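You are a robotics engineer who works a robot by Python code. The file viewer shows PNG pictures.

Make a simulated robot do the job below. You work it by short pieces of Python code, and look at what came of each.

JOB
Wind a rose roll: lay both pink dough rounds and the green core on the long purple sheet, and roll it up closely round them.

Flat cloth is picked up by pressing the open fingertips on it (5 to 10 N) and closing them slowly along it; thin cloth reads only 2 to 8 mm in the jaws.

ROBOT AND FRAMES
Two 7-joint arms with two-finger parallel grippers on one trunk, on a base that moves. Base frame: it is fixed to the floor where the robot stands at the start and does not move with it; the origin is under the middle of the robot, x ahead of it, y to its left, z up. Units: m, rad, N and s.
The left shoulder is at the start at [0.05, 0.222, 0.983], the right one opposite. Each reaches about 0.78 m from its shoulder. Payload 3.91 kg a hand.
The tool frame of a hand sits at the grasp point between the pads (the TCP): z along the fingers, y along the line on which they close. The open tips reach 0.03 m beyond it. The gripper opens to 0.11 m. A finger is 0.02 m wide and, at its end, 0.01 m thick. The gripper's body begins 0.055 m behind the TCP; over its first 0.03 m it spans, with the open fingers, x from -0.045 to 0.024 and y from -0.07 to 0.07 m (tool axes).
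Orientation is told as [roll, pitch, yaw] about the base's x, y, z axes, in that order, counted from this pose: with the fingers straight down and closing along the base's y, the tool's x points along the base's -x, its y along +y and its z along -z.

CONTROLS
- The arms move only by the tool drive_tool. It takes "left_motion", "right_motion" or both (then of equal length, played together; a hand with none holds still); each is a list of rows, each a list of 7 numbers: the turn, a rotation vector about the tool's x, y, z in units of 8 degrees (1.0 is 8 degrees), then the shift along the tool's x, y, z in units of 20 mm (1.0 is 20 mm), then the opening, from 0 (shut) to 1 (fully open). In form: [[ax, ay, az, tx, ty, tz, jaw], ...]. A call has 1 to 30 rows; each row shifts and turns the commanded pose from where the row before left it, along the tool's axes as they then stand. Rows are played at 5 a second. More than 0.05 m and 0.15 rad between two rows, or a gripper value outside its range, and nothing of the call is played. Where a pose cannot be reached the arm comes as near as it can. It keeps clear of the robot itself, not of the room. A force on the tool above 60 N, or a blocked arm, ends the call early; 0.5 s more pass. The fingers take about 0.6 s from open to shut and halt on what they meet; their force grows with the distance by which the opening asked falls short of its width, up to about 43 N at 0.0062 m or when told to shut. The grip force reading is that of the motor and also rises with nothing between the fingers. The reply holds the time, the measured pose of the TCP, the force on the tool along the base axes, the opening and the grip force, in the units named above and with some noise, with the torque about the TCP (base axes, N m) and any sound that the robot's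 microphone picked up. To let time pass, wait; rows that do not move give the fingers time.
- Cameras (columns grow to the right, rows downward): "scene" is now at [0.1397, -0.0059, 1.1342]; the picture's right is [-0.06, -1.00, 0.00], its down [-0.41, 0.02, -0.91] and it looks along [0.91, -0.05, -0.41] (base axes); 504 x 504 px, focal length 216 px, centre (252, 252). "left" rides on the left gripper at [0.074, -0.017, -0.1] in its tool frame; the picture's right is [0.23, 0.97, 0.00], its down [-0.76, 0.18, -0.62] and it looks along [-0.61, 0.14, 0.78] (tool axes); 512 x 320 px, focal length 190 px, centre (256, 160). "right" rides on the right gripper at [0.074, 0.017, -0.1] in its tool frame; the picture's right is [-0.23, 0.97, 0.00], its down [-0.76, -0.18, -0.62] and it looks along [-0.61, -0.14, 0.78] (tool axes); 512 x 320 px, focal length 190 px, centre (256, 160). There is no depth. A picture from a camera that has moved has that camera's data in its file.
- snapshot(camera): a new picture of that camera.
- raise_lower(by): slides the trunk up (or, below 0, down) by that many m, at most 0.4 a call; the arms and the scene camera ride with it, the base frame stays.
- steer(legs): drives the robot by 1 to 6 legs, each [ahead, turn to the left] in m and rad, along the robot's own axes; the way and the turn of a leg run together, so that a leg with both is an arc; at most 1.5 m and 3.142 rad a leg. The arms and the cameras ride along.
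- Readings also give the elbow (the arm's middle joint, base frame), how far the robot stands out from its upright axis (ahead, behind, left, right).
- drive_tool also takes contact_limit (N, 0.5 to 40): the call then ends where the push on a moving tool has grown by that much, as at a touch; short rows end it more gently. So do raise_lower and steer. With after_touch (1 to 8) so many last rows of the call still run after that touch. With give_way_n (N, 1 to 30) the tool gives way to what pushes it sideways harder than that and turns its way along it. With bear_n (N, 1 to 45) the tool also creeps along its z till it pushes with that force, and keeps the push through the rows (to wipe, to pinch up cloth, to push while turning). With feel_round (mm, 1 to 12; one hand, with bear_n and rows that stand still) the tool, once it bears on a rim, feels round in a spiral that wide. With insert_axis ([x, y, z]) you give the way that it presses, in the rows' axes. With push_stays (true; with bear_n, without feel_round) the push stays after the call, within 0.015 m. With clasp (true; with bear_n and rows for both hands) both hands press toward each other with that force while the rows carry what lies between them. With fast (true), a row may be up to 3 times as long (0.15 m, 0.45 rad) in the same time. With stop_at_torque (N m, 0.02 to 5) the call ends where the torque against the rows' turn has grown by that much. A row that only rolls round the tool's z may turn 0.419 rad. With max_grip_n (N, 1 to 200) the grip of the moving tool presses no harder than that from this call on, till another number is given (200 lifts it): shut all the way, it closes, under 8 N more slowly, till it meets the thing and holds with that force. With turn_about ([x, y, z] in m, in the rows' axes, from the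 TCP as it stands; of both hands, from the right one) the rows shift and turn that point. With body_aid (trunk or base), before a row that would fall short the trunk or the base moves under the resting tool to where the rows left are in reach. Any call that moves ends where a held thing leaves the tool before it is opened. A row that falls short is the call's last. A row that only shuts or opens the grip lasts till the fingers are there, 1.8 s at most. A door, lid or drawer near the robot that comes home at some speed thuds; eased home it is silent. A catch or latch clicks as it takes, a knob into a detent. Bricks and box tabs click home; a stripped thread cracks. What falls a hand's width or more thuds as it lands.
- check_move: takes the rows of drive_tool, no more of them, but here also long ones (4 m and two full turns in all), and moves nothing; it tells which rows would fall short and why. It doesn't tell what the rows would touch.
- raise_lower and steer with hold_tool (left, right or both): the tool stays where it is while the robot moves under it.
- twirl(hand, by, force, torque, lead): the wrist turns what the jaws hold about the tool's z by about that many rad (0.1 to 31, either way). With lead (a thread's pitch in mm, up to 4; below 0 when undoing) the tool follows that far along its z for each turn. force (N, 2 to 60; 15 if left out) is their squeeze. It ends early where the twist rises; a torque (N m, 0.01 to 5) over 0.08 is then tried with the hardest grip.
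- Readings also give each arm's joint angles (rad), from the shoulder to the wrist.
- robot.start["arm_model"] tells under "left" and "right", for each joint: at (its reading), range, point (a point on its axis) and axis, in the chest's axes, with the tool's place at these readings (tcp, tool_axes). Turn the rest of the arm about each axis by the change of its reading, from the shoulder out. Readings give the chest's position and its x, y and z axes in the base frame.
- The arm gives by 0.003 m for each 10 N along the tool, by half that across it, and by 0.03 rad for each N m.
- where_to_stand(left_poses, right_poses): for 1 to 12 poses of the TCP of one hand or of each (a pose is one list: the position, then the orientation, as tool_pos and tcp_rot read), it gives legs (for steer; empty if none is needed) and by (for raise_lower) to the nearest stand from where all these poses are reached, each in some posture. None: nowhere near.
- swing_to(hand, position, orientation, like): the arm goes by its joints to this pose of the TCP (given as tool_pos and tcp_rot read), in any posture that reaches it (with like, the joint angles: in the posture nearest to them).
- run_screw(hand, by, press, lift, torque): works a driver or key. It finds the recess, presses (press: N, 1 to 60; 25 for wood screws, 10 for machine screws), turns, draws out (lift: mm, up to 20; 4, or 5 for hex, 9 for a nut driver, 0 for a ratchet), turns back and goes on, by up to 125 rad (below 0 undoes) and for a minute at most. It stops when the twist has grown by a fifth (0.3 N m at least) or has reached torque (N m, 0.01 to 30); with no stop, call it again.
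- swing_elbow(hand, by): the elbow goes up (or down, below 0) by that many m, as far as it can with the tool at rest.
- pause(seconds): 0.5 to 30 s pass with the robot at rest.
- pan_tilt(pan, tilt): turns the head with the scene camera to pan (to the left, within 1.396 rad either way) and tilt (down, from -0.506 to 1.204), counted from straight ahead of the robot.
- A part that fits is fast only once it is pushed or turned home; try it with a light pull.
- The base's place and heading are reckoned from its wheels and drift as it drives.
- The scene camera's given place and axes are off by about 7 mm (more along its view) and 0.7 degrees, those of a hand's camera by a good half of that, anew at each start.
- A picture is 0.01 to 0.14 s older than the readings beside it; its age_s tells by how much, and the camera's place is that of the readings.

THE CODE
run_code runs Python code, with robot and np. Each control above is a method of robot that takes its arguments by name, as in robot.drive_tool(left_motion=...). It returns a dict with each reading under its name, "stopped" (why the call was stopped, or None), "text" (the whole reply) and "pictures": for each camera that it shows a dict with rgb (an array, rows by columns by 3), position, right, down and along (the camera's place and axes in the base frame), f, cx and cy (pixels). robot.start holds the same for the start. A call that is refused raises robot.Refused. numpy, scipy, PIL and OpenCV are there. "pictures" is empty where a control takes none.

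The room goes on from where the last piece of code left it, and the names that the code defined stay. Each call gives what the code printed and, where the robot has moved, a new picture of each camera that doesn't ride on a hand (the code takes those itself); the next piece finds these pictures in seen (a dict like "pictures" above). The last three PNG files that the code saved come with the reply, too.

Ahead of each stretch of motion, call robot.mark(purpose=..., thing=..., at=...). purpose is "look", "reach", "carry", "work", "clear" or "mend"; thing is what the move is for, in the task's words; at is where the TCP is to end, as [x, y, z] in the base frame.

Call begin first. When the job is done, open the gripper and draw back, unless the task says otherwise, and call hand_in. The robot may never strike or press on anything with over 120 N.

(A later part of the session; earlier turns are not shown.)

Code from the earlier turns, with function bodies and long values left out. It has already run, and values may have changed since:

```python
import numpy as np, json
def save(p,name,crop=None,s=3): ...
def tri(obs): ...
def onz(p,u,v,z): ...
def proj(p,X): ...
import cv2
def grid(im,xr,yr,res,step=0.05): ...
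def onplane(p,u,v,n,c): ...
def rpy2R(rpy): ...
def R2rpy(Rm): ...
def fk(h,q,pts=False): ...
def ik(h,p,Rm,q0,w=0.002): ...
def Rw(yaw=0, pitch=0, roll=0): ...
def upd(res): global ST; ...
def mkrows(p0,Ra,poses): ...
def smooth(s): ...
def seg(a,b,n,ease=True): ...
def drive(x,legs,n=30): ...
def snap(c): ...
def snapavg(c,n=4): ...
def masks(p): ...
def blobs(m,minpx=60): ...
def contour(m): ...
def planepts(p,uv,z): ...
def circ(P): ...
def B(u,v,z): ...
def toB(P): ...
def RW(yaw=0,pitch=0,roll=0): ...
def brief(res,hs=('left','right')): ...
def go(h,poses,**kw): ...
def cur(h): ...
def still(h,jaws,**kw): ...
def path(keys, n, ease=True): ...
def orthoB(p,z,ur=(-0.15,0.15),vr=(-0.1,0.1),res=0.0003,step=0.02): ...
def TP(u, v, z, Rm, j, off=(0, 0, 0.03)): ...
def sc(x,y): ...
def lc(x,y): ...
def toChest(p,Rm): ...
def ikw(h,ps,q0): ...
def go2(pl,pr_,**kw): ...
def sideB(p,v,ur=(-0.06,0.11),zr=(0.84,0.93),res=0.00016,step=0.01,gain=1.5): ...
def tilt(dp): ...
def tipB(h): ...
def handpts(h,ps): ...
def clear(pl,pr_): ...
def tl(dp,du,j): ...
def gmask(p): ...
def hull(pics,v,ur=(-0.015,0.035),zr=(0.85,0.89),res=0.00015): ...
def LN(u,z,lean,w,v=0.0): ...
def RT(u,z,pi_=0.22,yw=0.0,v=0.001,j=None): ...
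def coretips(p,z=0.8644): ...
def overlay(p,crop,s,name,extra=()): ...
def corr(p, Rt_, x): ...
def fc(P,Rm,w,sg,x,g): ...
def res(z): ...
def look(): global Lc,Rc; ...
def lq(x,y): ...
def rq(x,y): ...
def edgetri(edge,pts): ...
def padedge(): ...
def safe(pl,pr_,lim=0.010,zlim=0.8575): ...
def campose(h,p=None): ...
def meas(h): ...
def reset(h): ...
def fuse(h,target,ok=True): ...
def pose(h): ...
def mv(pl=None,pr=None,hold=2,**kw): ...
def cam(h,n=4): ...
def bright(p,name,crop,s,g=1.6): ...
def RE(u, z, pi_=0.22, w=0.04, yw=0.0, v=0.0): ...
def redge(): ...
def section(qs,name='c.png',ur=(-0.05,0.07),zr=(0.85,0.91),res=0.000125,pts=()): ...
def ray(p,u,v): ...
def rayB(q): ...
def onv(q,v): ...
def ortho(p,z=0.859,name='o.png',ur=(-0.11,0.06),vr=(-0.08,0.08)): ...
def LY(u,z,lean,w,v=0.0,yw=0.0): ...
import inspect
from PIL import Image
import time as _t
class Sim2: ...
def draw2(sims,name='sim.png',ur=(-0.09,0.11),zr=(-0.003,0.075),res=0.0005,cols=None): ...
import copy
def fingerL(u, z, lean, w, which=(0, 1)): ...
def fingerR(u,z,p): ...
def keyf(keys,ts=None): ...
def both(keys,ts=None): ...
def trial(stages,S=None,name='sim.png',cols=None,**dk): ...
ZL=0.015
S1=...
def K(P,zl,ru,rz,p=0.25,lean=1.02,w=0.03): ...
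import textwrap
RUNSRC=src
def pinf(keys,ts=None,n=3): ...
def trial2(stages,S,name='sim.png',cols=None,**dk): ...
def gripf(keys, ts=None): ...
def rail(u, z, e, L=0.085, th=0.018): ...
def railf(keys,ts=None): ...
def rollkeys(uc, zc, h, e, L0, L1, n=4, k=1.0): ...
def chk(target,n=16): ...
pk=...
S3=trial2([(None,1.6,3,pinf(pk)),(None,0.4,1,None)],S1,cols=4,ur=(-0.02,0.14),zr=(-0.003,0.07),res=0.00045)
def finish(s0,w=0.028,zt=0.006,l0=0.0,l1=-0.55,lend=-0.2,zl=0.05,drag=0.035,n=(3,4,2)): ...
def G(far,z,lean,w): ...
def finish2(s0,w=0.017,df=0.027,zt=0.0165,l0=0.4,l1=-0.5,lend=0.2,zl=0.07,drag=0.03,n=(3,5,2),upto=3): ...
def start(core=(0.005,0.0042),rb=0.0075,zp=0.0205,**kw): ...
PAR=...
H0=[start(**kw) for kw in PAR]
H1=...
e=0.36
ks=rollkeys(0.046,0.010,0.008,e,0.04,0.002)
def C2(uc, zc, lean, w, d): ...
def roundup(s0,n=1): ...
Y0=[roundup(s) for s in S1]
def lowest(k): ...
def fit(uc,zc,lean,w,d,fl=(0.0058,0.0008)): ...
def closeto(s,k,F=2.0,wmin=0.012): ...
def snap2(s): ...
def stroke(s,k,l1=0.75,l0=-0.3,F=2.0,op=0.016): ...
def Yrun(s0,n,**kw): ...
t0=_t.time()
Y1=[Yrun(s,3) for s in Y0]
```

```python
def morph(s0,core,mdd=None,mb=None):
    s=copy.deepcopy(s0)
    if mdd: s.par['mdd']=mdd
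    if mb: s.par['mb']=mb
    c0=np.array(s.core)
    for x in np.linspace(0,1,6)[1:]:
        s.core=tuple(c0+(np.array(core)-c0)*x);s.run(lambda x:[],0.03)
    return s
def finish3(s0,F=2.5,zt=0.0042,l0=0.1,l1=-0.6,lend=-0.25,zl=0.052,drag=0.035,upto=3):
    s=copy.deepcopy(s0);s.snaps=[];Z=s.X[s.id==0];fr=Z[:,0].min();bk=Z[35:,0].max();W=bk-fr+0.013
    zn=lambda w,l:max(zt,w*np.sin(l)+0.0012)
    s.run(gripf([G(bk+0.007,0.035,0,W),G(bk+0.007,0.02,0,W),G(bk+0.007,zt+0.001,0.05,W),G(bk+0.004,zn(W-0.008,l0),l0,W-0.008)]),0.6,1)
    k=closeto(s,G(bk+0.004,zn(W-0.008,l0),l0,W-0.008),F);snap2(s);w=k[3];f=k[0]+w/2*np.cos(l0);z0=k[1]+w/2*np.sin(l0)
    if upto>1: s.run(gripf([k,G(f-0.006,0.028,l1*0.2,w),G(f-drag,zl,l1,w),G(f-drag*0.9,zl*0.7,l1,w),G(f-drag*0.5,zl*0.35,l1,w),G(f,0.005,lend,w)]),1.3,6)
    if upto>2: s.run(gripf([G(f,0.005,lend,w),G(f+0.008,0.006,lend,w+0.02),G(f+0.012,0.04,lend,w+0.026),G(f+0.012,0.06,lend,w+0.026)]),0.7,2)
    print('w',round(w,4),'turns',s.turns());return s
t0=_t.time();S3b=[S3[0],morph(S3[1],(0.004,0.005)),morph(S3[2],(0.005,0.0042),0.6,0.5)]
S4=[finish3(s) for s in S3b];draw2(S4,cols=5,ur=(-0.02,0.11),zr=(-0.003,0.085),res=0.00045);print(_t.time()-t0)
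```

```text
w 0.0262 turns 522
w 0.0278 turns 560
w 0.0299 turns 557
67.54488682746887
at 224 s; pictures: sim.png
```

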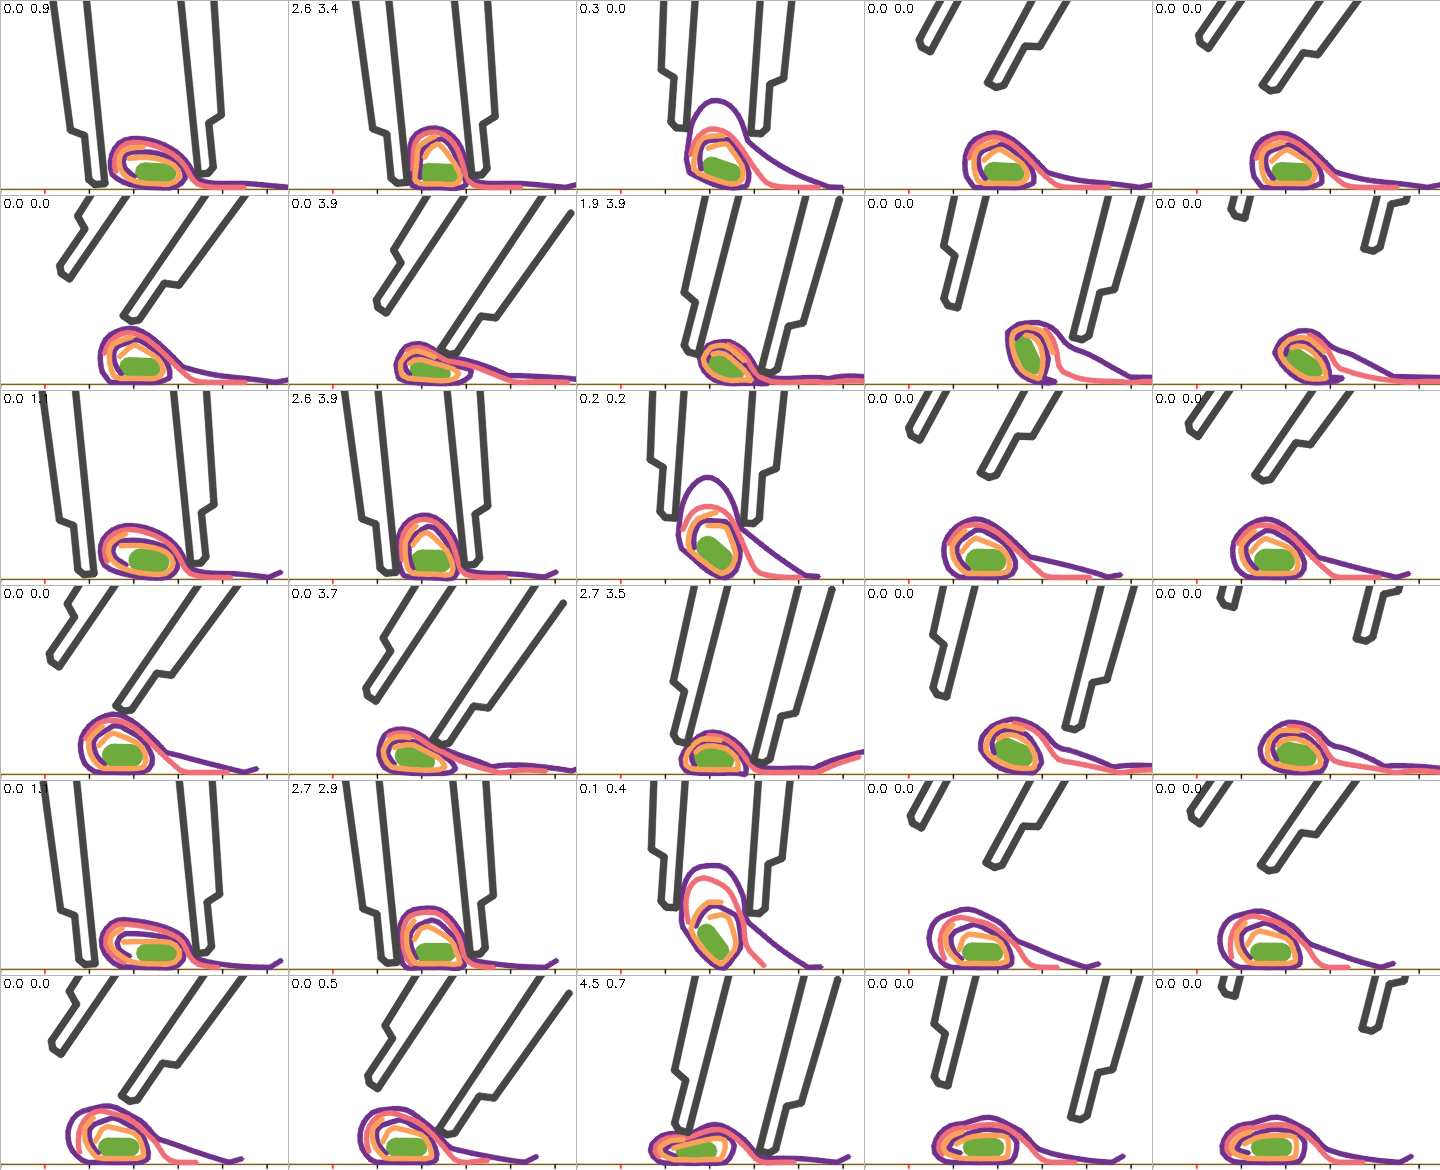

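```python
class Sim3:
    # two slices: middle (blade core, both rounds, left finger) and ends (round core, right fingers), offset by OFF in u
    OFF=1.0
    def __init__(s,Bs=2.5e-5,ky=55,mdd=0.3,mb=0.4,mf=1.0,kc=40.,cores=((0.006,0.0037),(0.0005,0.0066)),cut=(3,3)):
        a=Sim2(Bs=Bs,ky=ky,core=cores[0],rb=0.0078,ub=0.045,hook=0.016,pb=0.35);s.par=dict(Bs=Bs,ky=ky,mdd=mdd,mb=mb,mf=mf,kc=kc);s.t=a.t;l=0.1875/62
        e=np.arange(cut[0],63-cut[1]);s.X=np.r_[a.X,a.X[e]+[s.OFF,0]];s.N=len(s.X);s.id=np.r_[a.id,[3]*len(e)];s.cp=(e,a.N+np.arange(len(e)));s.cs=np.zeros(len(e))
        wf=np.r_[np.minimum(a.wf[:63],0.52),a.wf[63:],[0.48]*len(e)];s.mg=wf*0.211*l*9.81;s.m=np.full(s.N,0.8*0.211*l)
        s.sg=np.array([i for i in range(s.N-1) if s.id[i]==s.id[i+1]]);s.l0=np.linalg.norm(s.X[s.sg+1]-s.X[s.sg],axis=1)
        s.bn=np.array([i for i in range(1,s.N-1) if s.id[i-1]==s.id[i+1]]);s.kb=Bs*wf[s.bn]/l;s.ty=ky*l
        tp=np.zeros(a.N);tp[a.bn]=a.tp;s.tp=np.r_[tp,tp[e]][s.bn];s.th0=Sim2.angles(s)
        s.V=np.zeros_like(s.X);s.H=np.zeros((s.N,len(s.sg)));s.Hb=np.zeros(s.N);s.Hc=np.zeros(s.N);s.Hf={}
        s.cores=np.array(cores);s.cz=np.array([0.032+0.0085j,s.OFF+0.032+0.0085j]);s.ca=0.;s.cv=np.zeros(2,complex);s.cw=0.;s.sl=(s.id==3).astype(int);s.snaps=[];s.f=[];s.Ff=[]
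    def run(s,fun,T,nsnap=0,dt=1.3e-4):
        p=s.par;t=s.t;kn=1500.;kt=800.;N=s.N;sg=s.sg;bn=s.bn;sl=s.sl;Z=s.X[:,0]+1j*s.X[:,1];V=s.V[:,0]+1j*s.V[:,1];ns=int(T/dt);blk=25;ns-=ns%blk
        def acc(F,i,f): F+=np.bincount(i,f.real,N)+1j*np.bincount(i,f.imag,N)
        adj=(s.id[:,None]==s.id[sg][None])&(np.abs(np.arange(N)[:,None]-sg[None]-0.5)<2.6)
        snapat=set(int(round(k*(ns//blk)/nsnap))-1 for k in range(1,nsnap+1)) if nsnap else ()
        th0=s.th0;c0,c1=s.cp;ca_=s.cores[sl,0];cr=s.cores[sl,1]+t/2;f1=fun(0);cm=np.array([0.007,0.008])
        c1a=np.clip(c1-1,c1[0],c1[-1]);c1b=np.clip(c1+1,c1[0],c1[-1]);c0a=np.clip(c0-1,0,62);c0b=np.clip(c0+1,0,62)
        for kb_ in range(ns//blk):
            f0=f1;f1=fun((kb_+1)*blk/ns)
            mid=(Z[sg]+Z[sg+1])/2;ok=(np.abs(Z[:,None]-mid[None])<0.0036)&~adj;s.H[~ok]=0;I,J=np.nonzero(ok);Hp=s.H[I,J];a_=sg[J];b_=a_+1;IA=np.r_[I,a_,b_]
            If=[]
            if f0:
                A0=np.concatenate([q[:-1] for q in f0]);B0=np.concatenate([q[1:] for q in f0]);A1=np.concatenate([q[:-1] for q in f1]);B1=np.concatenate([q[1:] for q in f1])
                e=B0-A0;tt=np.clip(((Z[:,None]-A0)*e.conj()).real/np.abs(e)**2,0,1);okf=np.abs(Z[:,None]-A0-tt*e)<0.0032;own=np.concatenate([[k]*(len(q)-1) for k,q in enumerate(f0)])
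                if s.Hf.get('h') is None or s.Hf['h'].shape!=okf.shape: s.Hf['h']=np.zeros(okf.shape)
                s.Hf['h'][~okf]=0;If,Jf=np.nonzero(okf);Hf=s.Hf['h'][If,Jf];vA=(A1-A0)[Jf]/(blk*dt);vB=(B1-B0)[Jf]/(blk*dt);Af=A0[Jf].copy();Bf=B0[Jf].copy()
            Fsum=np.zeros(len(f0),complex);tg=Z[c0b]-Z[c0a]+Z[c1b]-Z[c1a];tg/=np.abs(tg)+1e-9
            for k in range(blk):
                F=-1j*s.mg-4*s.m*V
                e=Z[sg+1]-Z[sg];le=np.abs(e);d=e/le;fa=(5000*(le-s.l0)+0.6*((V[sg+1]-V[sg])*d.conj()).real)*d;F[sg]+=fa;F[sg+1]-=fa
                a=Z[bn]-Z[bn-1];b=Z[bn+1]-Z[bn];th=np.angle(b*a.conj());el=np.minimum(np.maximum(th-s.tp,-s.ty),s.ty);s.tp=th-el
                M=1j*(s.kb*(el+0.04*th)+1.0e-6*(th-th0)/dt);th0=th;ga=M/a.conj();gb=M/b.conj();F[bn-1]-=ga;F[bn]+=ga+gb;F[bn+1]-=gb
                r=(Z[c1]-s.OFF-Z[c0])*tg.conj();f=(np.minimum(np.maximum(p['kc']*r.real,-0.15),0.15)+1j*p['kc']*0.03*r.imag)*tg;F[c0]+=f;F[c1]-=f
                e=Z[b_]-Z[a_];r=Z[I]-Z[a_];tt=np.minimum(np.maximum((r/e).real,0),1);r-=tt*e;dist=np.abs(r)+1e-9;n=r/dist
                vr=(V[I]-V[a_]*(1-tt)-V[b_]*tt)*n.conj();pen=t-dist;fn=(pen>0)*np.maximum(kn*0.6*pen-0.25*vr.real,0)
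                lim=p['mdd']*fn/kt;Hp=np.minimum(np.maximum(Hp+vr.imag*dt,-lim),lim);f=(fn-1j*kt*Hp)*n;acc(F,IA,np.concatenate([f,f*(tt-1),-f*tt]))
                pen=t/2-Z.imag;fn=(pen>0)*np.maximum(kn*pen-0.5*V.imag,0);lim=p['mb']*fn/kt;s.Hb=np.minimum(np.maximum(s.Hb+V.real*dt,-lim),lim);F+=1j*fn-kt*s.Hb
                ax=np.exp(1j*s.ca);rc=Z-s.cz[sl];q=np.minimum(np.maximum((rc/ax).real,-ca_),ca_);r=rc-q*ax;dist=np.abs(r)+1e-9;n=r/dist
                vr=(V-s.cv[sl]-1j*s.cw*rc)*n.conj();pen=cr-dist;fn=(pen>0)*np.maximum(400*pen-0.4*vr.real,0)
                lim=p['mdd']*fn/kt;s.Hc=np.minimum(np.maximum(s.Hc+vr.imag*dt,-lim),lim);f=(fn-1j*kt*s.Hc)*n;F+=f
                r=(s.cz[1]-s.OFF-s.cz[0])/ax;fk=(300*r.real+60j*r.imag)*ax;fc=np.array([fk-f[:115].sum(),-fk-f[115:].sum()]);tc=-(rc.conj()*f).imag.sum()
                s.cv+=dt*(fc/cm-9.81j-8*s.cv);s.cz+=dt*s.cv;s.cw+=dt*(tc/1.2e-6-30*s.cw);s.ca+=dt*s.cw
                if len(If):
                    e=Bf-Af;r=Z[If]-Af;tt=np.minimum(np.maximum((r/e).real,0),1);r-=tt*e;dist=np.abs(r)+1e-9;n=r/dist
                    vr=(V[If]-vA*(1-tt)-vB*tt)*n.conj();pen=t/2+0.0015-dist;fn=(pen>0)*np.maximum(kn*0.7*pen-0.3*vr.real,0)
                    lim=p['mf']*fn/kt;Hf=np.minimum(np.maximum(Hf+vr.imag*dt,-lim),lim);f=(fn-1j*kt*Hf)*n;acc(F,If,f);Af+=vA*dt;Bf+=vB*dt
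                    if k==blk-1: np.add.at(Fsum,own[Jf],-f)
                V+=dt*F/s.m;Z+=dt*V
            s.H[I,J]=Hp
            if len(If): s.Hf['h'][If,Jf]=Hf
            s.Ff=Fsum;s.f=f1
            if kb_ in snapat: s.snaps.append((Z.copy(),s.cz.copy(),s.ca,f1,Fsum.copy()))
        s.th0=th0;s.X=np.c_[Z.real,Z.imag];s.V=np.c_[V.real,V.imag];return s
    def turns(s):
        Z=s.X[s.id==0]@np.array([1,1j])-s.cz[0];return round(float(np.degrees(np.abs(np.angle(Z[1:]/Z[:-1]).sum()))))
def draw3(sims,name='sim.png',ur=(-0.03,0.09),zr=(-0.003,0.045),res=0.00032,cols=4):
    rows=[]
    for s in sims:
        ims=[]
        for Z,cz,ca,fs,Fs in s.snaps:
            im=np.full((int((zr[1]-zr[0])/res),int((ur[1]-ur[0])/res),3),255,np.uint8)
            px=lambda z:np.c_[(np.real(z)-(np.real(z).mean()>0.5)-ur[0])/res*8,(zr[1]-np.imag(z))/res*8].astype(np.int32)
            pl_=lambda z,col,w:cv2.polylines(im,[px(z)],False,col,max(1,int(w/res)),cv2.LINE_AA,3)
            pl_(np.array([ur[0],ur[1]])+0j,(120,80,0),0)
            for u in np.arange(-0.1,0.2,0.02): pl_(np.array([u,u-0.002j]),(0,0,0) if abs(u)>1e-6 else (255,0,0),0)
            ax=np.exp(1j*ca)*np.array([-1,1])
            pl_(cz[1]+ax*s.cores[1,0],(190,235,225),2*s.cores[1,1]);pl_(cz[0]+ax*s.cores[0,0],(110,170,60),2*s.cores[0,1])
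            for k,col in enumerate([(110,50,140),(240,110,120),(250,160,90)]): pl_(Z[s.id==k],col,0.0013)
            pl_(Z[s.id==3],(0,150,255),0.0007)
            for q in fs: pl_(q,(70,70,70) if q.real.mean()<0.5 else (60,130,200),0.003 if q.real.mean()<0.5 else 0.0025)
            cv2.putText(im,' '.join('%.1f'%abs(f) for f in Fs)+'  %d'%np.degrees(ca),(3,12),cv2.FONT_HERSHEY_SIMPLEX,0.42,(255,0,0),1);im[:,0]=180;im[0]=180;ims.append(im)
        while len(ims)%cols: ims.append(np.full_like(ims[0],255))
        for k in range(0,len(ims),cols): rows.append(np.concatenate(ims[k:k+cols],1))
    Image.fromarray(np.concatenate(rows,0)).save(name)
def both3(keys,ts=None):
    f=keyf(keys,ts)
    def g(x):
        k=f(x);return fingerL(*k[:4])+[q+1.0 for q in fingerR(*k[4:])]
    return g
def trial3(stages,S,**dk):
    out=[];t0=_t.time()
    for s0 in S:
        s=copy.deepcopy(s0);s.snaps=[]
        for keys,T,n in stages: s.run(both3(keys),T,n)
        out.append(s)
    draw3(out,**dk);print('turns',[s.turns() for s in out],'time',round(_t.time()-t0));return out
PAR=[dict(Bs=1.5e-5,ky=75),dict(Bs=3e-5,ky=50),dict(Bs=2.5e-5,ky=40,mdd=0.55,mb=0.5)]
T1=trial3([([K(.008,.015,.0215,.025,.32),K(.008,.015,.0215,.0225,.32),K(.008,.015,.0215,.0225,.32)],0.3,1),
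 ([K(.008,.015,.0215,.0225,.32),K(.013,.0145,.0225,.0225,.32),K(.023,.0145,.032,.0225,.32),K(.031,.0145,.040,.0225,.32)],0.6,2),
 ([K(.031,.0145,.040,.0225,.32),K(.033,.014,.043,.032,.3),K(.034,.014,.068,.028,.25),K(.034,.014,.068,.005,.2)],0.5,1)],[Sim3(**kw) for kw in PAR])
```

```text
turns [368, 366, 369] time 27
at 224 s; pictures: sim.png
```

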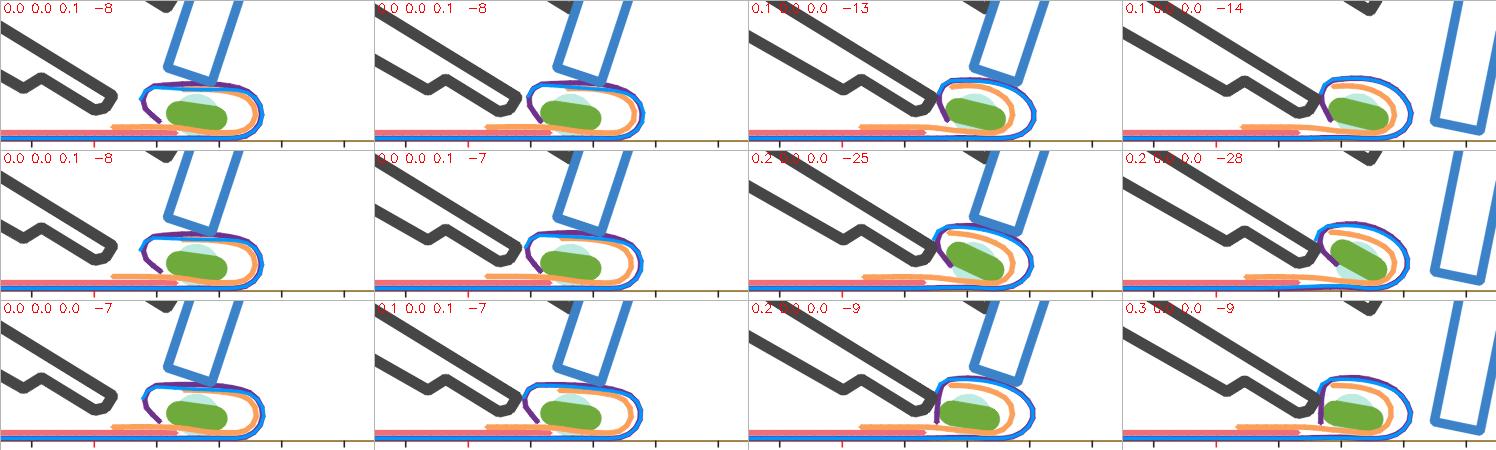

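```python
T2=trial3([([K(.034,.014,.068,.005,.2),K(.034,.014,.057,.005),K(.034,.014,.053,.012),K(.034,.014,.049,.021),K(.034,.014,.042,.029,.3),K(.034,.014,.032,.032,.3),K(.033,.014,.021,.028,.3)],1.0,4),
 ([K(.033,.014,.021,.028,.3),K(.028,.014,.015,.0235,.3),K(.014,.014,.012,.0225,.3),K(-.004,.015,.010,.0225,.3)],0.7,3),
 ([K(-.004,.015,.010,.0225,.3),K(-.006,.015,.010,.035,.3),K(-.006,.015,.02,.045,.3)],0.4,1)],T1)
```

```text
turns [367, 371, 366] time 35
at 224 s; pictures: sim.png
```

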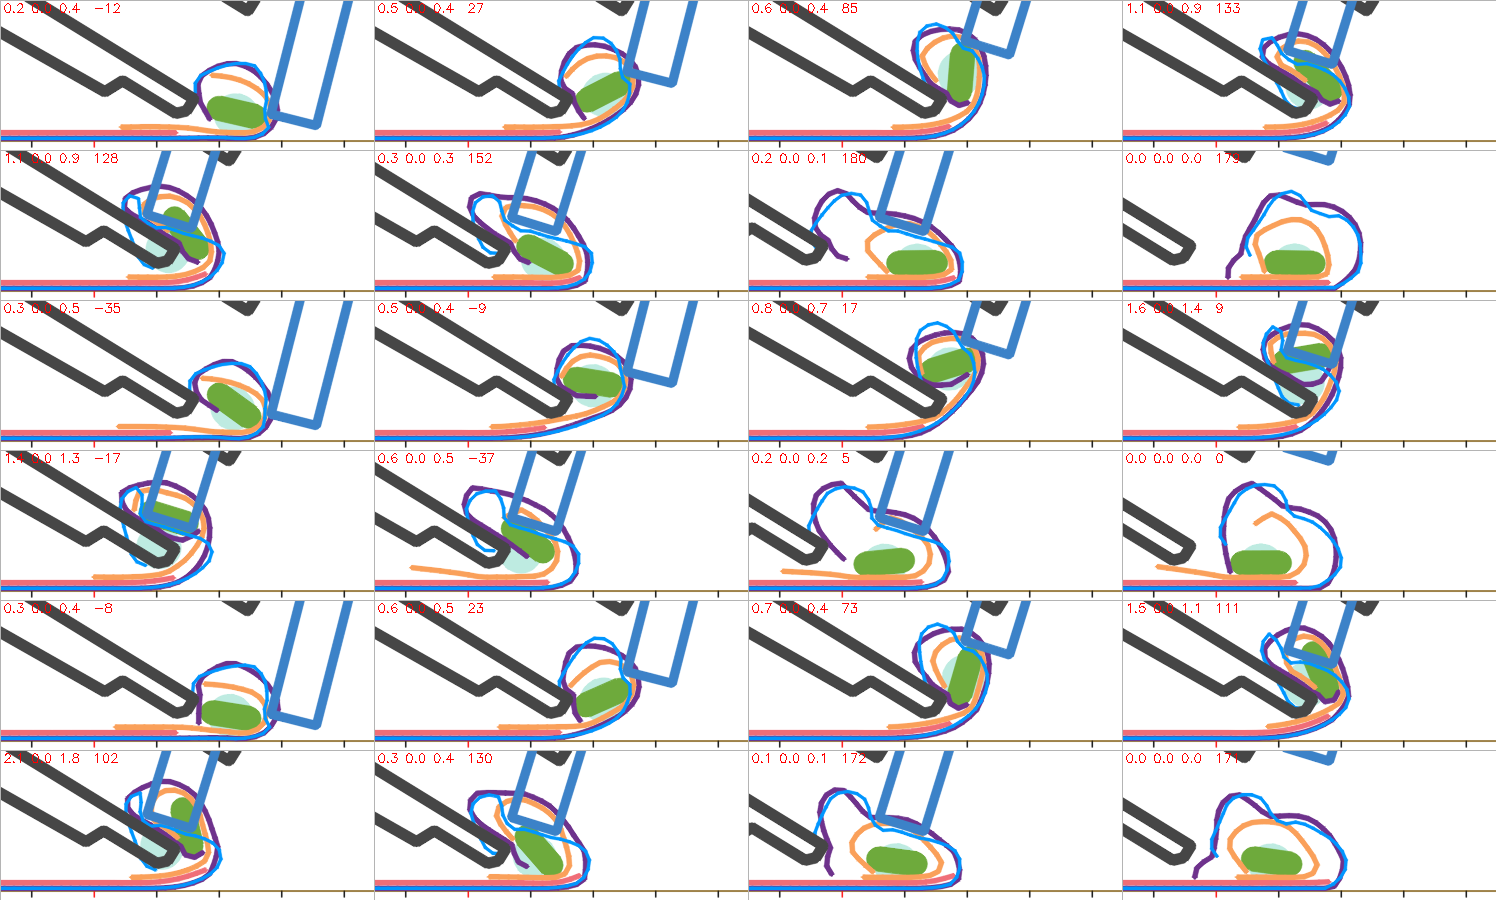

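```python
src=RUNSRC.replace("pin=None):","pin=None,ax_=None,held=None):")
src=src.replace("        if pin: q0=","        if ax_: g0=np.array(ax_(kb_*blk/ns));vg=(np.array(ax_((kb_+1)*blk/ns))-g0)/(blk*dt)\n        if pin: q0=")
src=src.replace("            if pin: F[:nq]","""            if ax_:
                g=g0+vg*dt*k;s.c[:]=g;s.cv[:]=vg
                if held is not None: hi,hq=held;F[hi]+=60*(g[0]+1j*g[1]+hq*np.exp(1j*g[2])-Z[hi])
            if pin: F[:nq]""")
ns_={};exec(src,globals(),ns_);Sim2.run=ns_['run']
def axial(s0,keys,T=1.8,n=8,hold=True,smin=0.05,smax=0.135):
    s=copy.deepcopy(s0);s.snaps=[];c=s.c.copy();Z=s.X@np.array([1,1j]);cz=c[0]+1j*c[1];sh=0.1875-np.arange(s.N)*0.1875/62
    hi=np.nonzero((s.id==0)&(sh>smin)&(sh<smax)&(np.abs(Z.real-c[0])<0.01))[0];held=(hi,(Z[hi]-cz)*np.exp(-1j*c[2])) if hold else None
    f=keyf([c+np.array(k) for k in keys]);s.run(lambda x:[],T,n,ax_=f,held=held);s.run(lambda x:[],0.5,2);print(s.turns());return s
ks=[(0,0,0),(-0.008,0.028,-0.25),(-0.03,0.048,-0.55),(-0.028,0.034,-0.55),(-0.012,0.016,-0.45),(0.006,0.005,-0.2),(0.012,0.0025,0.0)]
t0=_t.time();S4=[axial(S3[0],ks),axial(S3[1],ks,hold=False),axial(S3b[2],ks)];draw2(S4,cols=5,ur=(-0.02,0.11),zr=(-0.003,0.085),res=0.00045);print(_t.time()-t0)
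```

```text
562
547
554
26.330774068832397
at 224 s; pictures: sim.png
```

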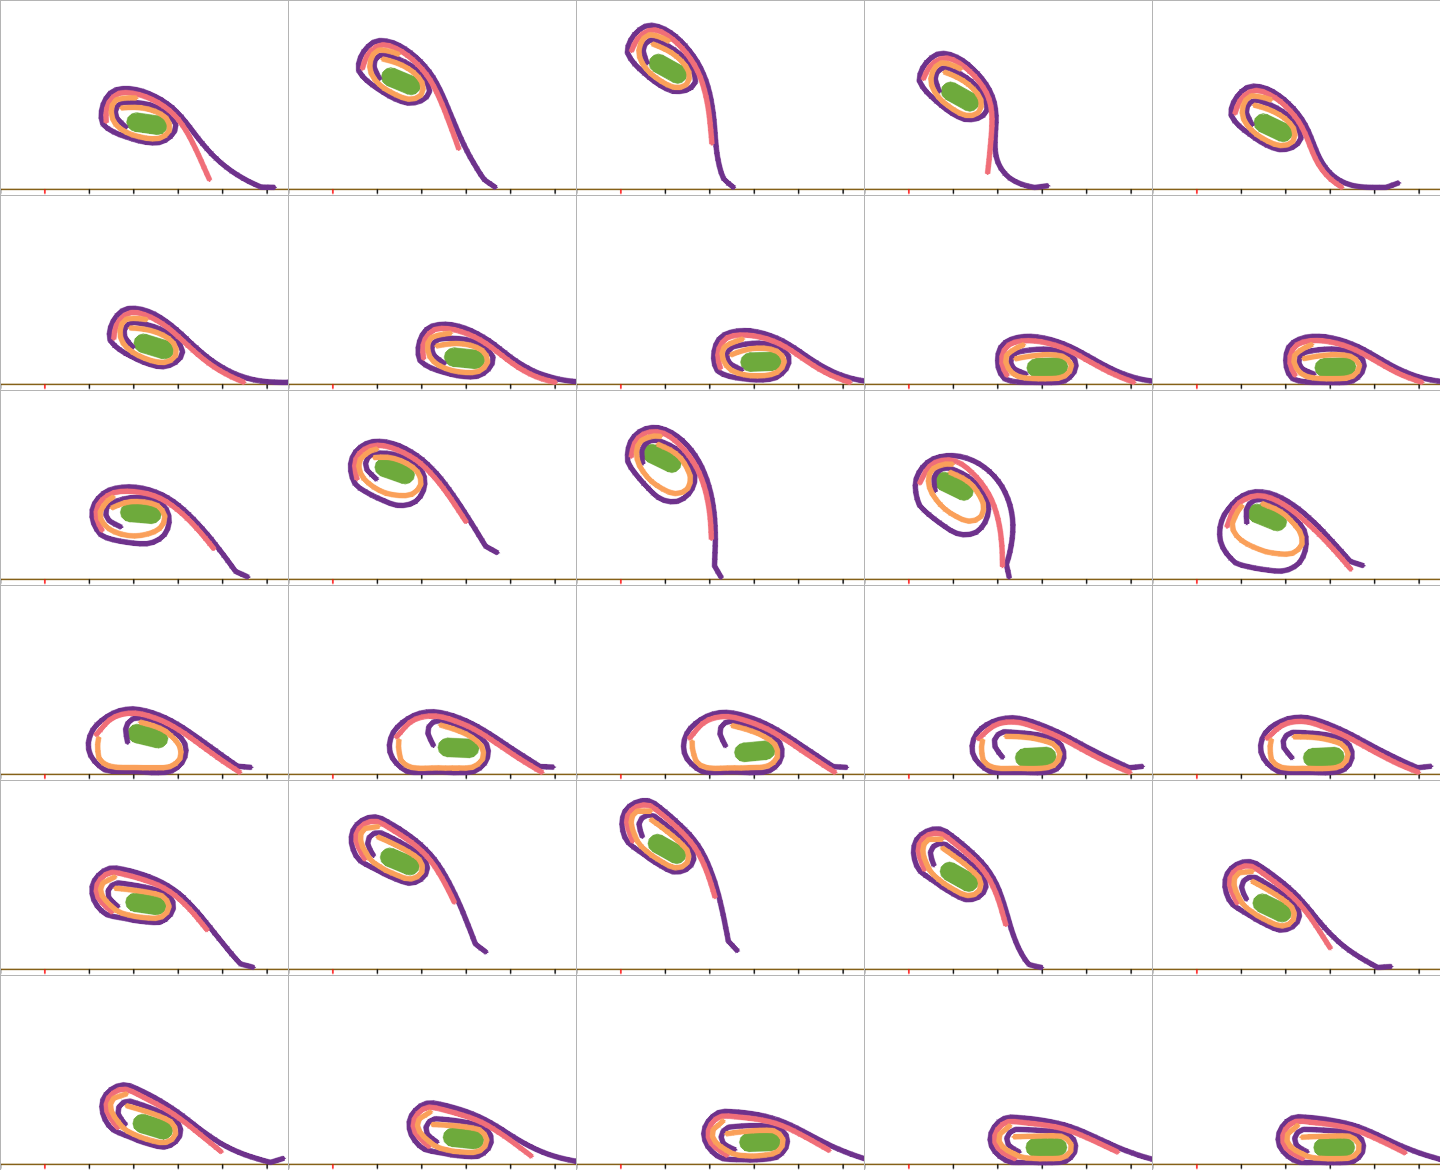

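```python
ks=[(0,0,0),(-0.005,0.024,-0.5),(-0.015,0.048,-1.1),(-0.02,0.052,-1.55),(-0.012,0.035,-1.55),(0.004,0.016,-1.5),(0.010,0.011,-1.2),(0.004,0.007,-0.6),(-0.003,0.0022,0.0)]
t0=_t.time();S4=[axial(S3[0],ks,2.0),axial(S3[1],ks,2.0),axial(S3b[2],ks,2.0)];draw2(S4,cols=5,ur=(-0.02,0.11),zr=(-0.003,0.085),res=0.00045);print(_t.time()-t0)
```

```text
570
526
559
27.9894962310791
at 224 s; pictures: sim.png
```

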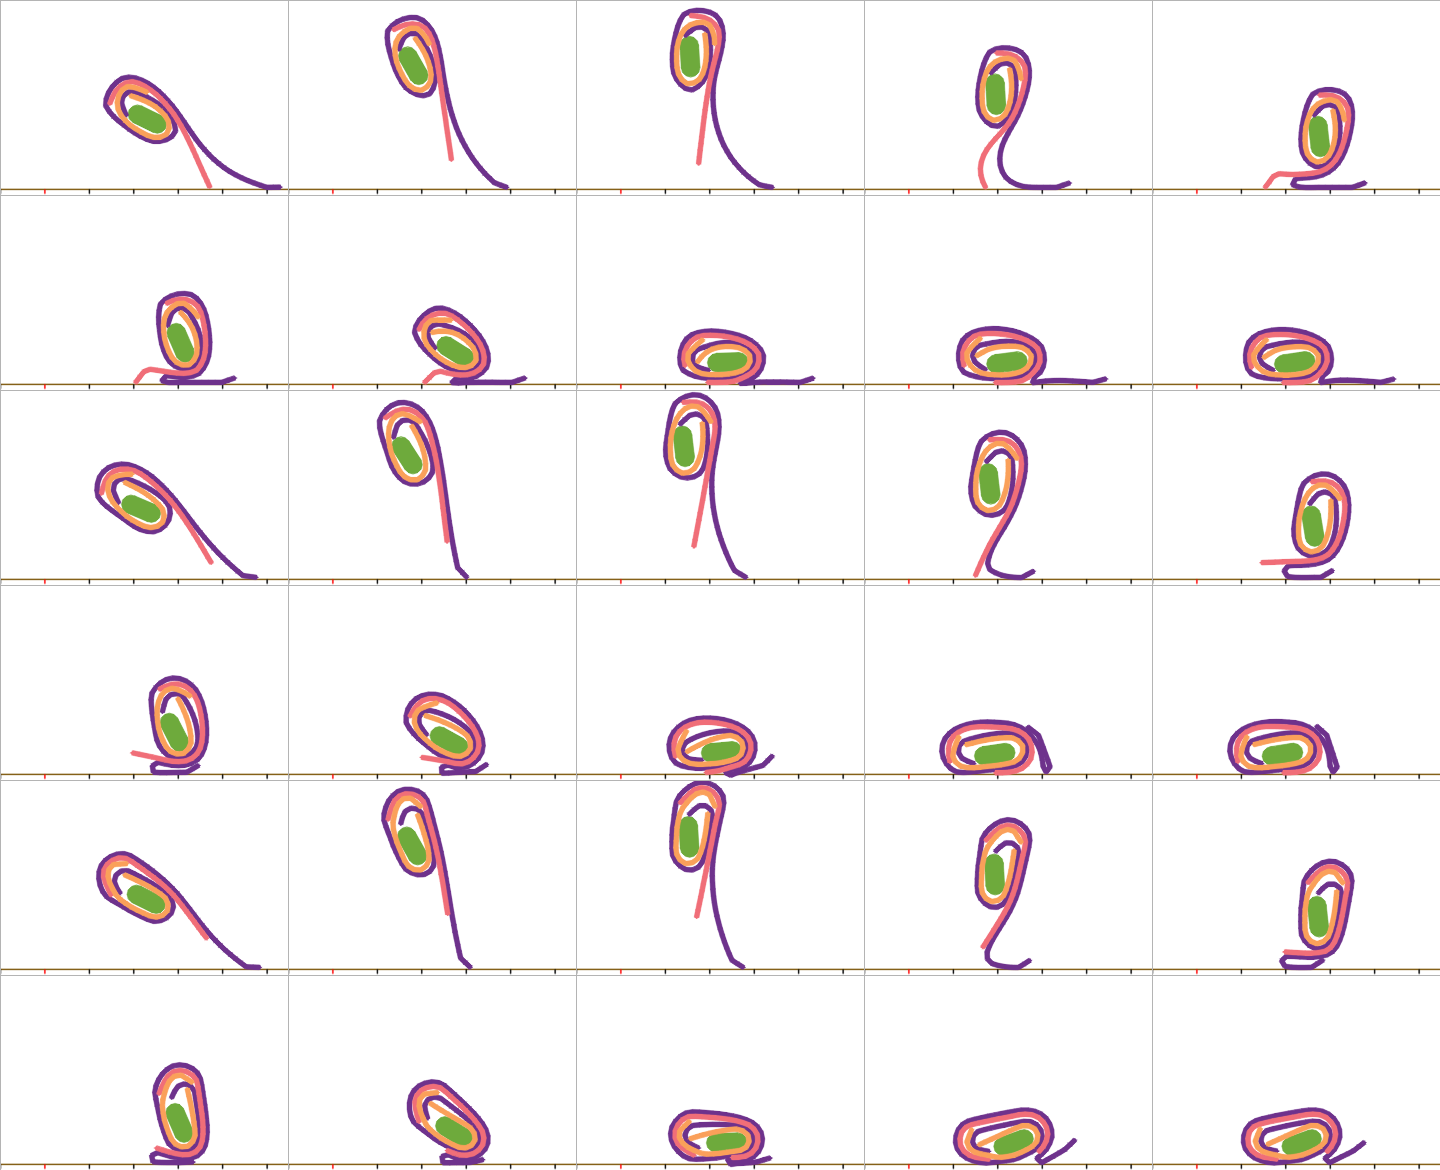

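```python
def axial2(s0,rot=-1.5,drag=0.06,hold=True,smin=0.05,smax=0.135):
    s=copy.deepcopy(s0);s.snaps=[];c=s.c.copy();Z=s.X@np.array([1,1j]);cz=c[0]+1j*c[1];sh=0.1875-np.arange(s.N)*0.1875/62
    hi=np.nonzero((s.id==0)&(sh>smin)&(sh<smax)&(np.abs(Z.real-c[0])<0.01))[0];held=(hi,(Z[hi]-cz)*np.exp(-1j*c[2])) if hold else None
    R=lambda keys,T,n:s.run(lambda x:[],T,n,ax_=keyf([c+np.array(k) for k in keys]),held=held)
    u0=-drag;R([(0,0,0),(u0*0.2,0.03,rot*0.3),(u0*0.6,0.065,rot*0.7),(u0,0.072,rot),(u0,0.072,rot)],0.9,1)
    H=0.072-(s.X[:5,1].min()-0.001)
    R([(u0,0.072,rot),(u0*0.9,H,rot),(u0*0.6,H-0.004,rot),(u0*0.3,H-0.016,rot),(0,0.022,rot),(0.010,0.012,rot*0.85),(0.004,0.007,rot*0.4),(-0.003,0.0022,0)],1.8,7)
    s.run(lambda x:[],0.5,2);print(round(H,4),s.turns());return s
t0=_t.time();S4=[axial2(S3[0]),axial2(S3[1]),axial2(S3b[2])];draw2(S4,cols=5,ur=(-0.04,0.10),zr=(-0.003,0.09),res=0.00048);print(_t.time()-t0)
```

```text
0.0632 714
0.055 702
0.0544 706
38.02940630912781
at 224 s; pictures: sim.png
```

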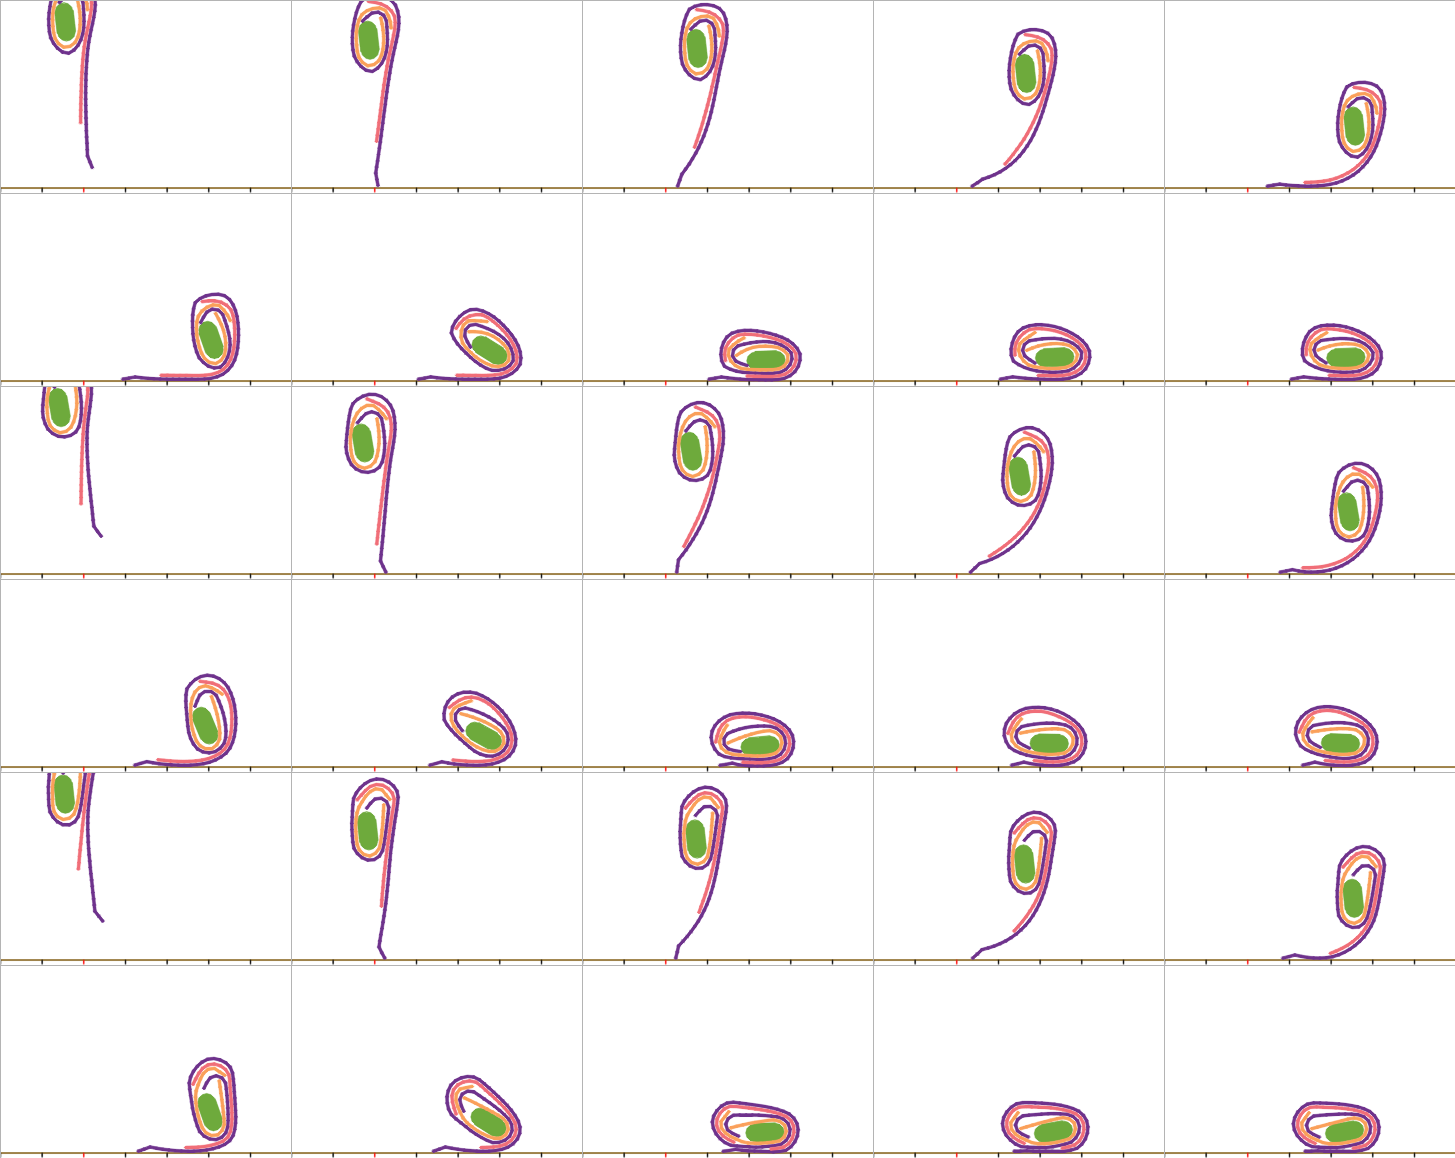

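```python
src=textwrap.dedent(inspect.getsource(Sim3.run)).replace("dt=1.3e-4):","dt=1.3e-4,pin=None):")
src=src.replace("        Fsum=np.zeros(len(f0),complex);","        if pin: q0=pin(kb_*blk/ns);vq=(pin((kb_+1)*blk/ns)-q0)/(blk*dt);nq=len(q0)\n        Fsum=np.zeros(len(f0),complex);")
src=src.replace("            V+=dt*F/s.m;Z+=dt*V\n","            if pin: F[:nq]+=1500*(q0+vq*dt*k-Z[:nq])+0.5*(vq-V[:nq])\n            V+=dt*F/s.m;Z+=dt*V\n")
ns_={};exec(src,globals(),ns_);Sim3.run=ns_['run']
t0=_t.time();T3=[]
for s0 in T1:
    s=copy.deepcopy(s0);s.snaps=[];s.run(lambda x:[],1.6,3,pin=pinf(pk));s.run(lambda x:[],0.35,1);T3.append(s)
draw3(T3,ur=(-0.02,0.14),zr=(-0.003,0.07),res=0.00045);print([s.turns() for s in T3],_t.time()-t0)
```

```text
[572, 558, 556] 16.937153816223145
at 224 s; pictures: sim.png
```

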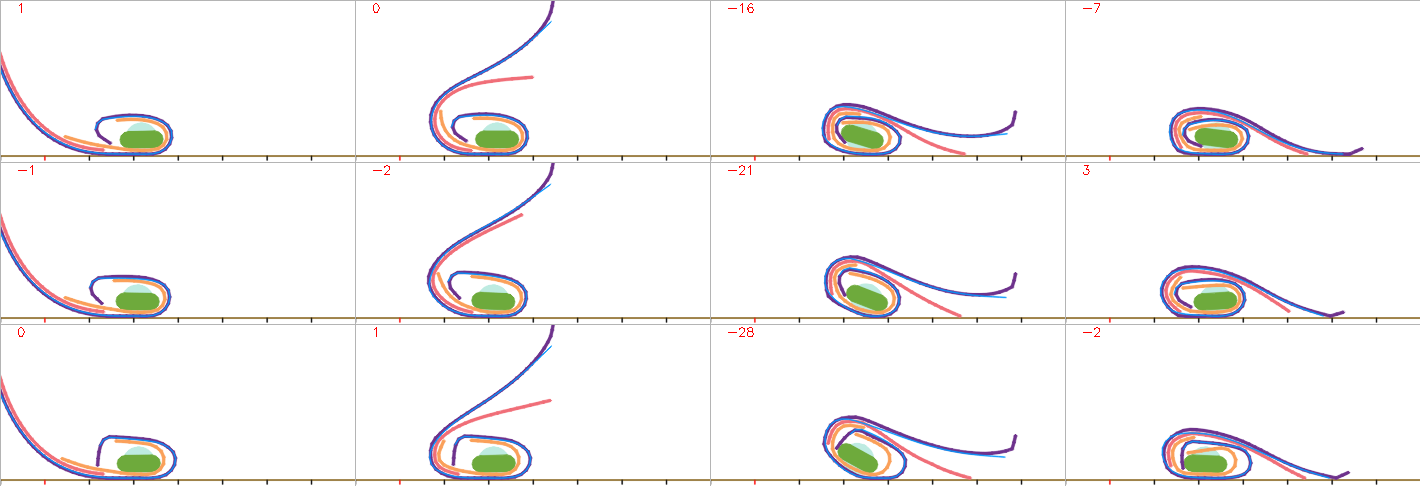

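```python
def gripE(keys,ts=None):
    g=gripf(keys,ts);return lambda x:[q+1.0 for q in g(x)]
def endgrip(s0,F=4.0,zt=0.003,l1=-0.55,drag=0.06):
    s=copy.deepcopy(s0);s.snaps=[];Z=s.X[s.id==0];fr=Z[:,0].min();bk=Z[35:,0].max();W=bk-fr+0.012;cu=s.cz[1].real-1
    k=G(bk+0.006,zt,0.0,W);s.run(gripE([G(bk+0.006,0.03,0,W),k]),0.35)
    k=np.array(k)
    while k[3]>0.012:
        k2=k.copy();k2[3]-=0.0012;k2[0]+=np.clip(cu-k[0],-0.0003,0.0003);s.run(gripE([k,k2]),0.026);k=k2
        if min(abs(s.Ff))>F: break
    s.run(gripE([k,k]),0.02,1);u,z,_,w=k
    s.run(gripE([k,(u-0.2*drag,0.03,l1*0.3,w),(u-0.7*drag,0.06,l1*0.8,w),(u-drag,0.068,l1,w),(u-drag,0.068,l1,w)]),0.9,2)
    H=0.068-(s.X[:5,1].min()-0.001);u0=u-drag
    s.run(gripE([(u0,0.068,l1,w),(u0+0.006,H,l1,w),(u0+0.024,H-0.004,l1,w),(u0+0.042,H-0.014,l1,w),(u0+0.06,0.018,l1,w),(u0+0.07,0.009,l1*0.7,w),(u0+0.068,0.005,0,w)]),1.5,5)
    s.run(gripE([(u0+0.068,0.005,0,w),(u0+0.068,0.006,0,w+0.025),(u0+0.068,0.045,0,w+0.03),(u0+0.068,0.05,0,w+0.03)]),0.6,2);print(round(w,4),round(H,4),s.turns());return s
t0=_t.time();T4=[endgrip(s) for s in T3];draw3(T4,cols=5,ur=(-0.04,0.10),zr=(-0.003,0.09),res=0.00048);print(_t.time()-t0)
```

```text
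0.0134 0.0515 723
0.0132 0.0458 709
0.0127 0.0403 573
64.14242172241211
at 224 s; pictures: sim.png
```

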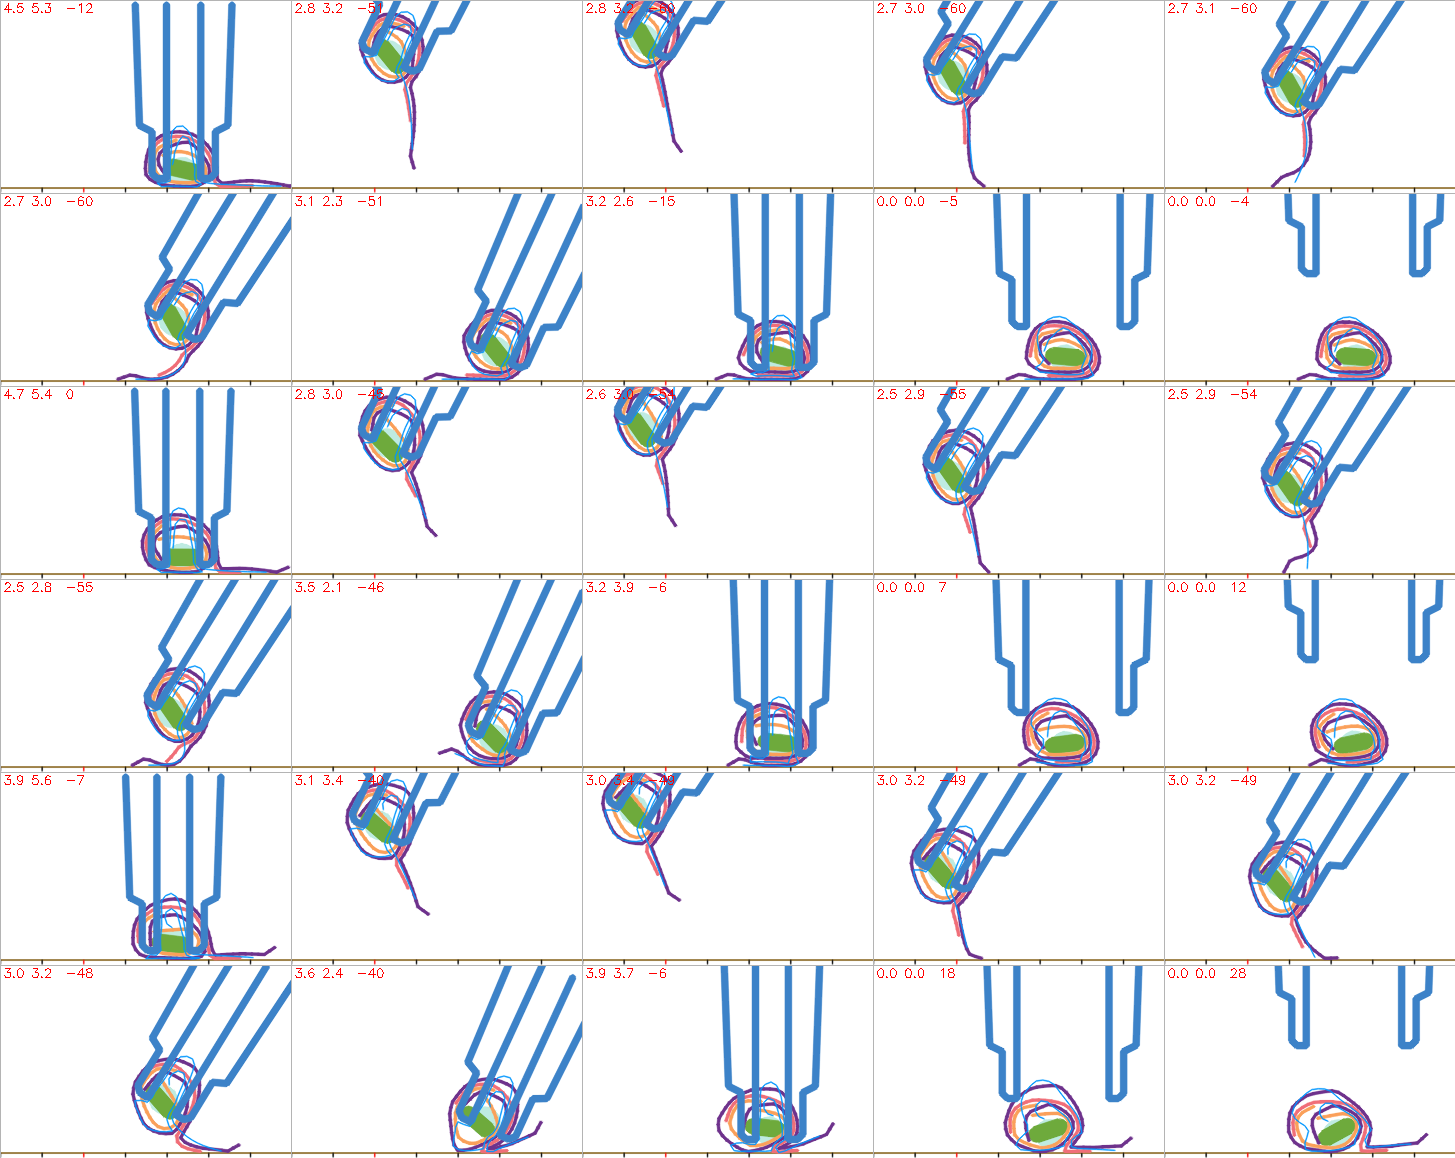

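```python
pkA=[(-0.069,0.001,1.57),(-0.062,0.025,0.9),(-0.04,0.06,0.6),(0.0,0.085,0.3),(0.04,0.085,0.0),(0.08,0.07,-0.1),(0.105,0.055,-0.1)]
def foldA(s0):
    s=copy.deepcopy(s0);s.snaps=[];s.run(lambda x:[],1.4,1,pin=pinf(pkA));a=pkA[-1]
    for b in[(0.111,0.055,-0.1),(0.117,0.055,-0.1),(0.123,0.055,-0.1)]:
        s.run(lambda x:[],0.2,1,pin=pinf([a,b]));a=b
    return s
t0=_t.time();U1=[foldA(s) for s in T1];draw3(U1,ur=(0.0,0.13),zr=(-0.003,0.065),res=0.00035);print([s.turns() for s in U1],_t.time()-t0)
```

```text
[491, 375, 449] 21.81519365310669
at 224 s; pictures: sim.png
```

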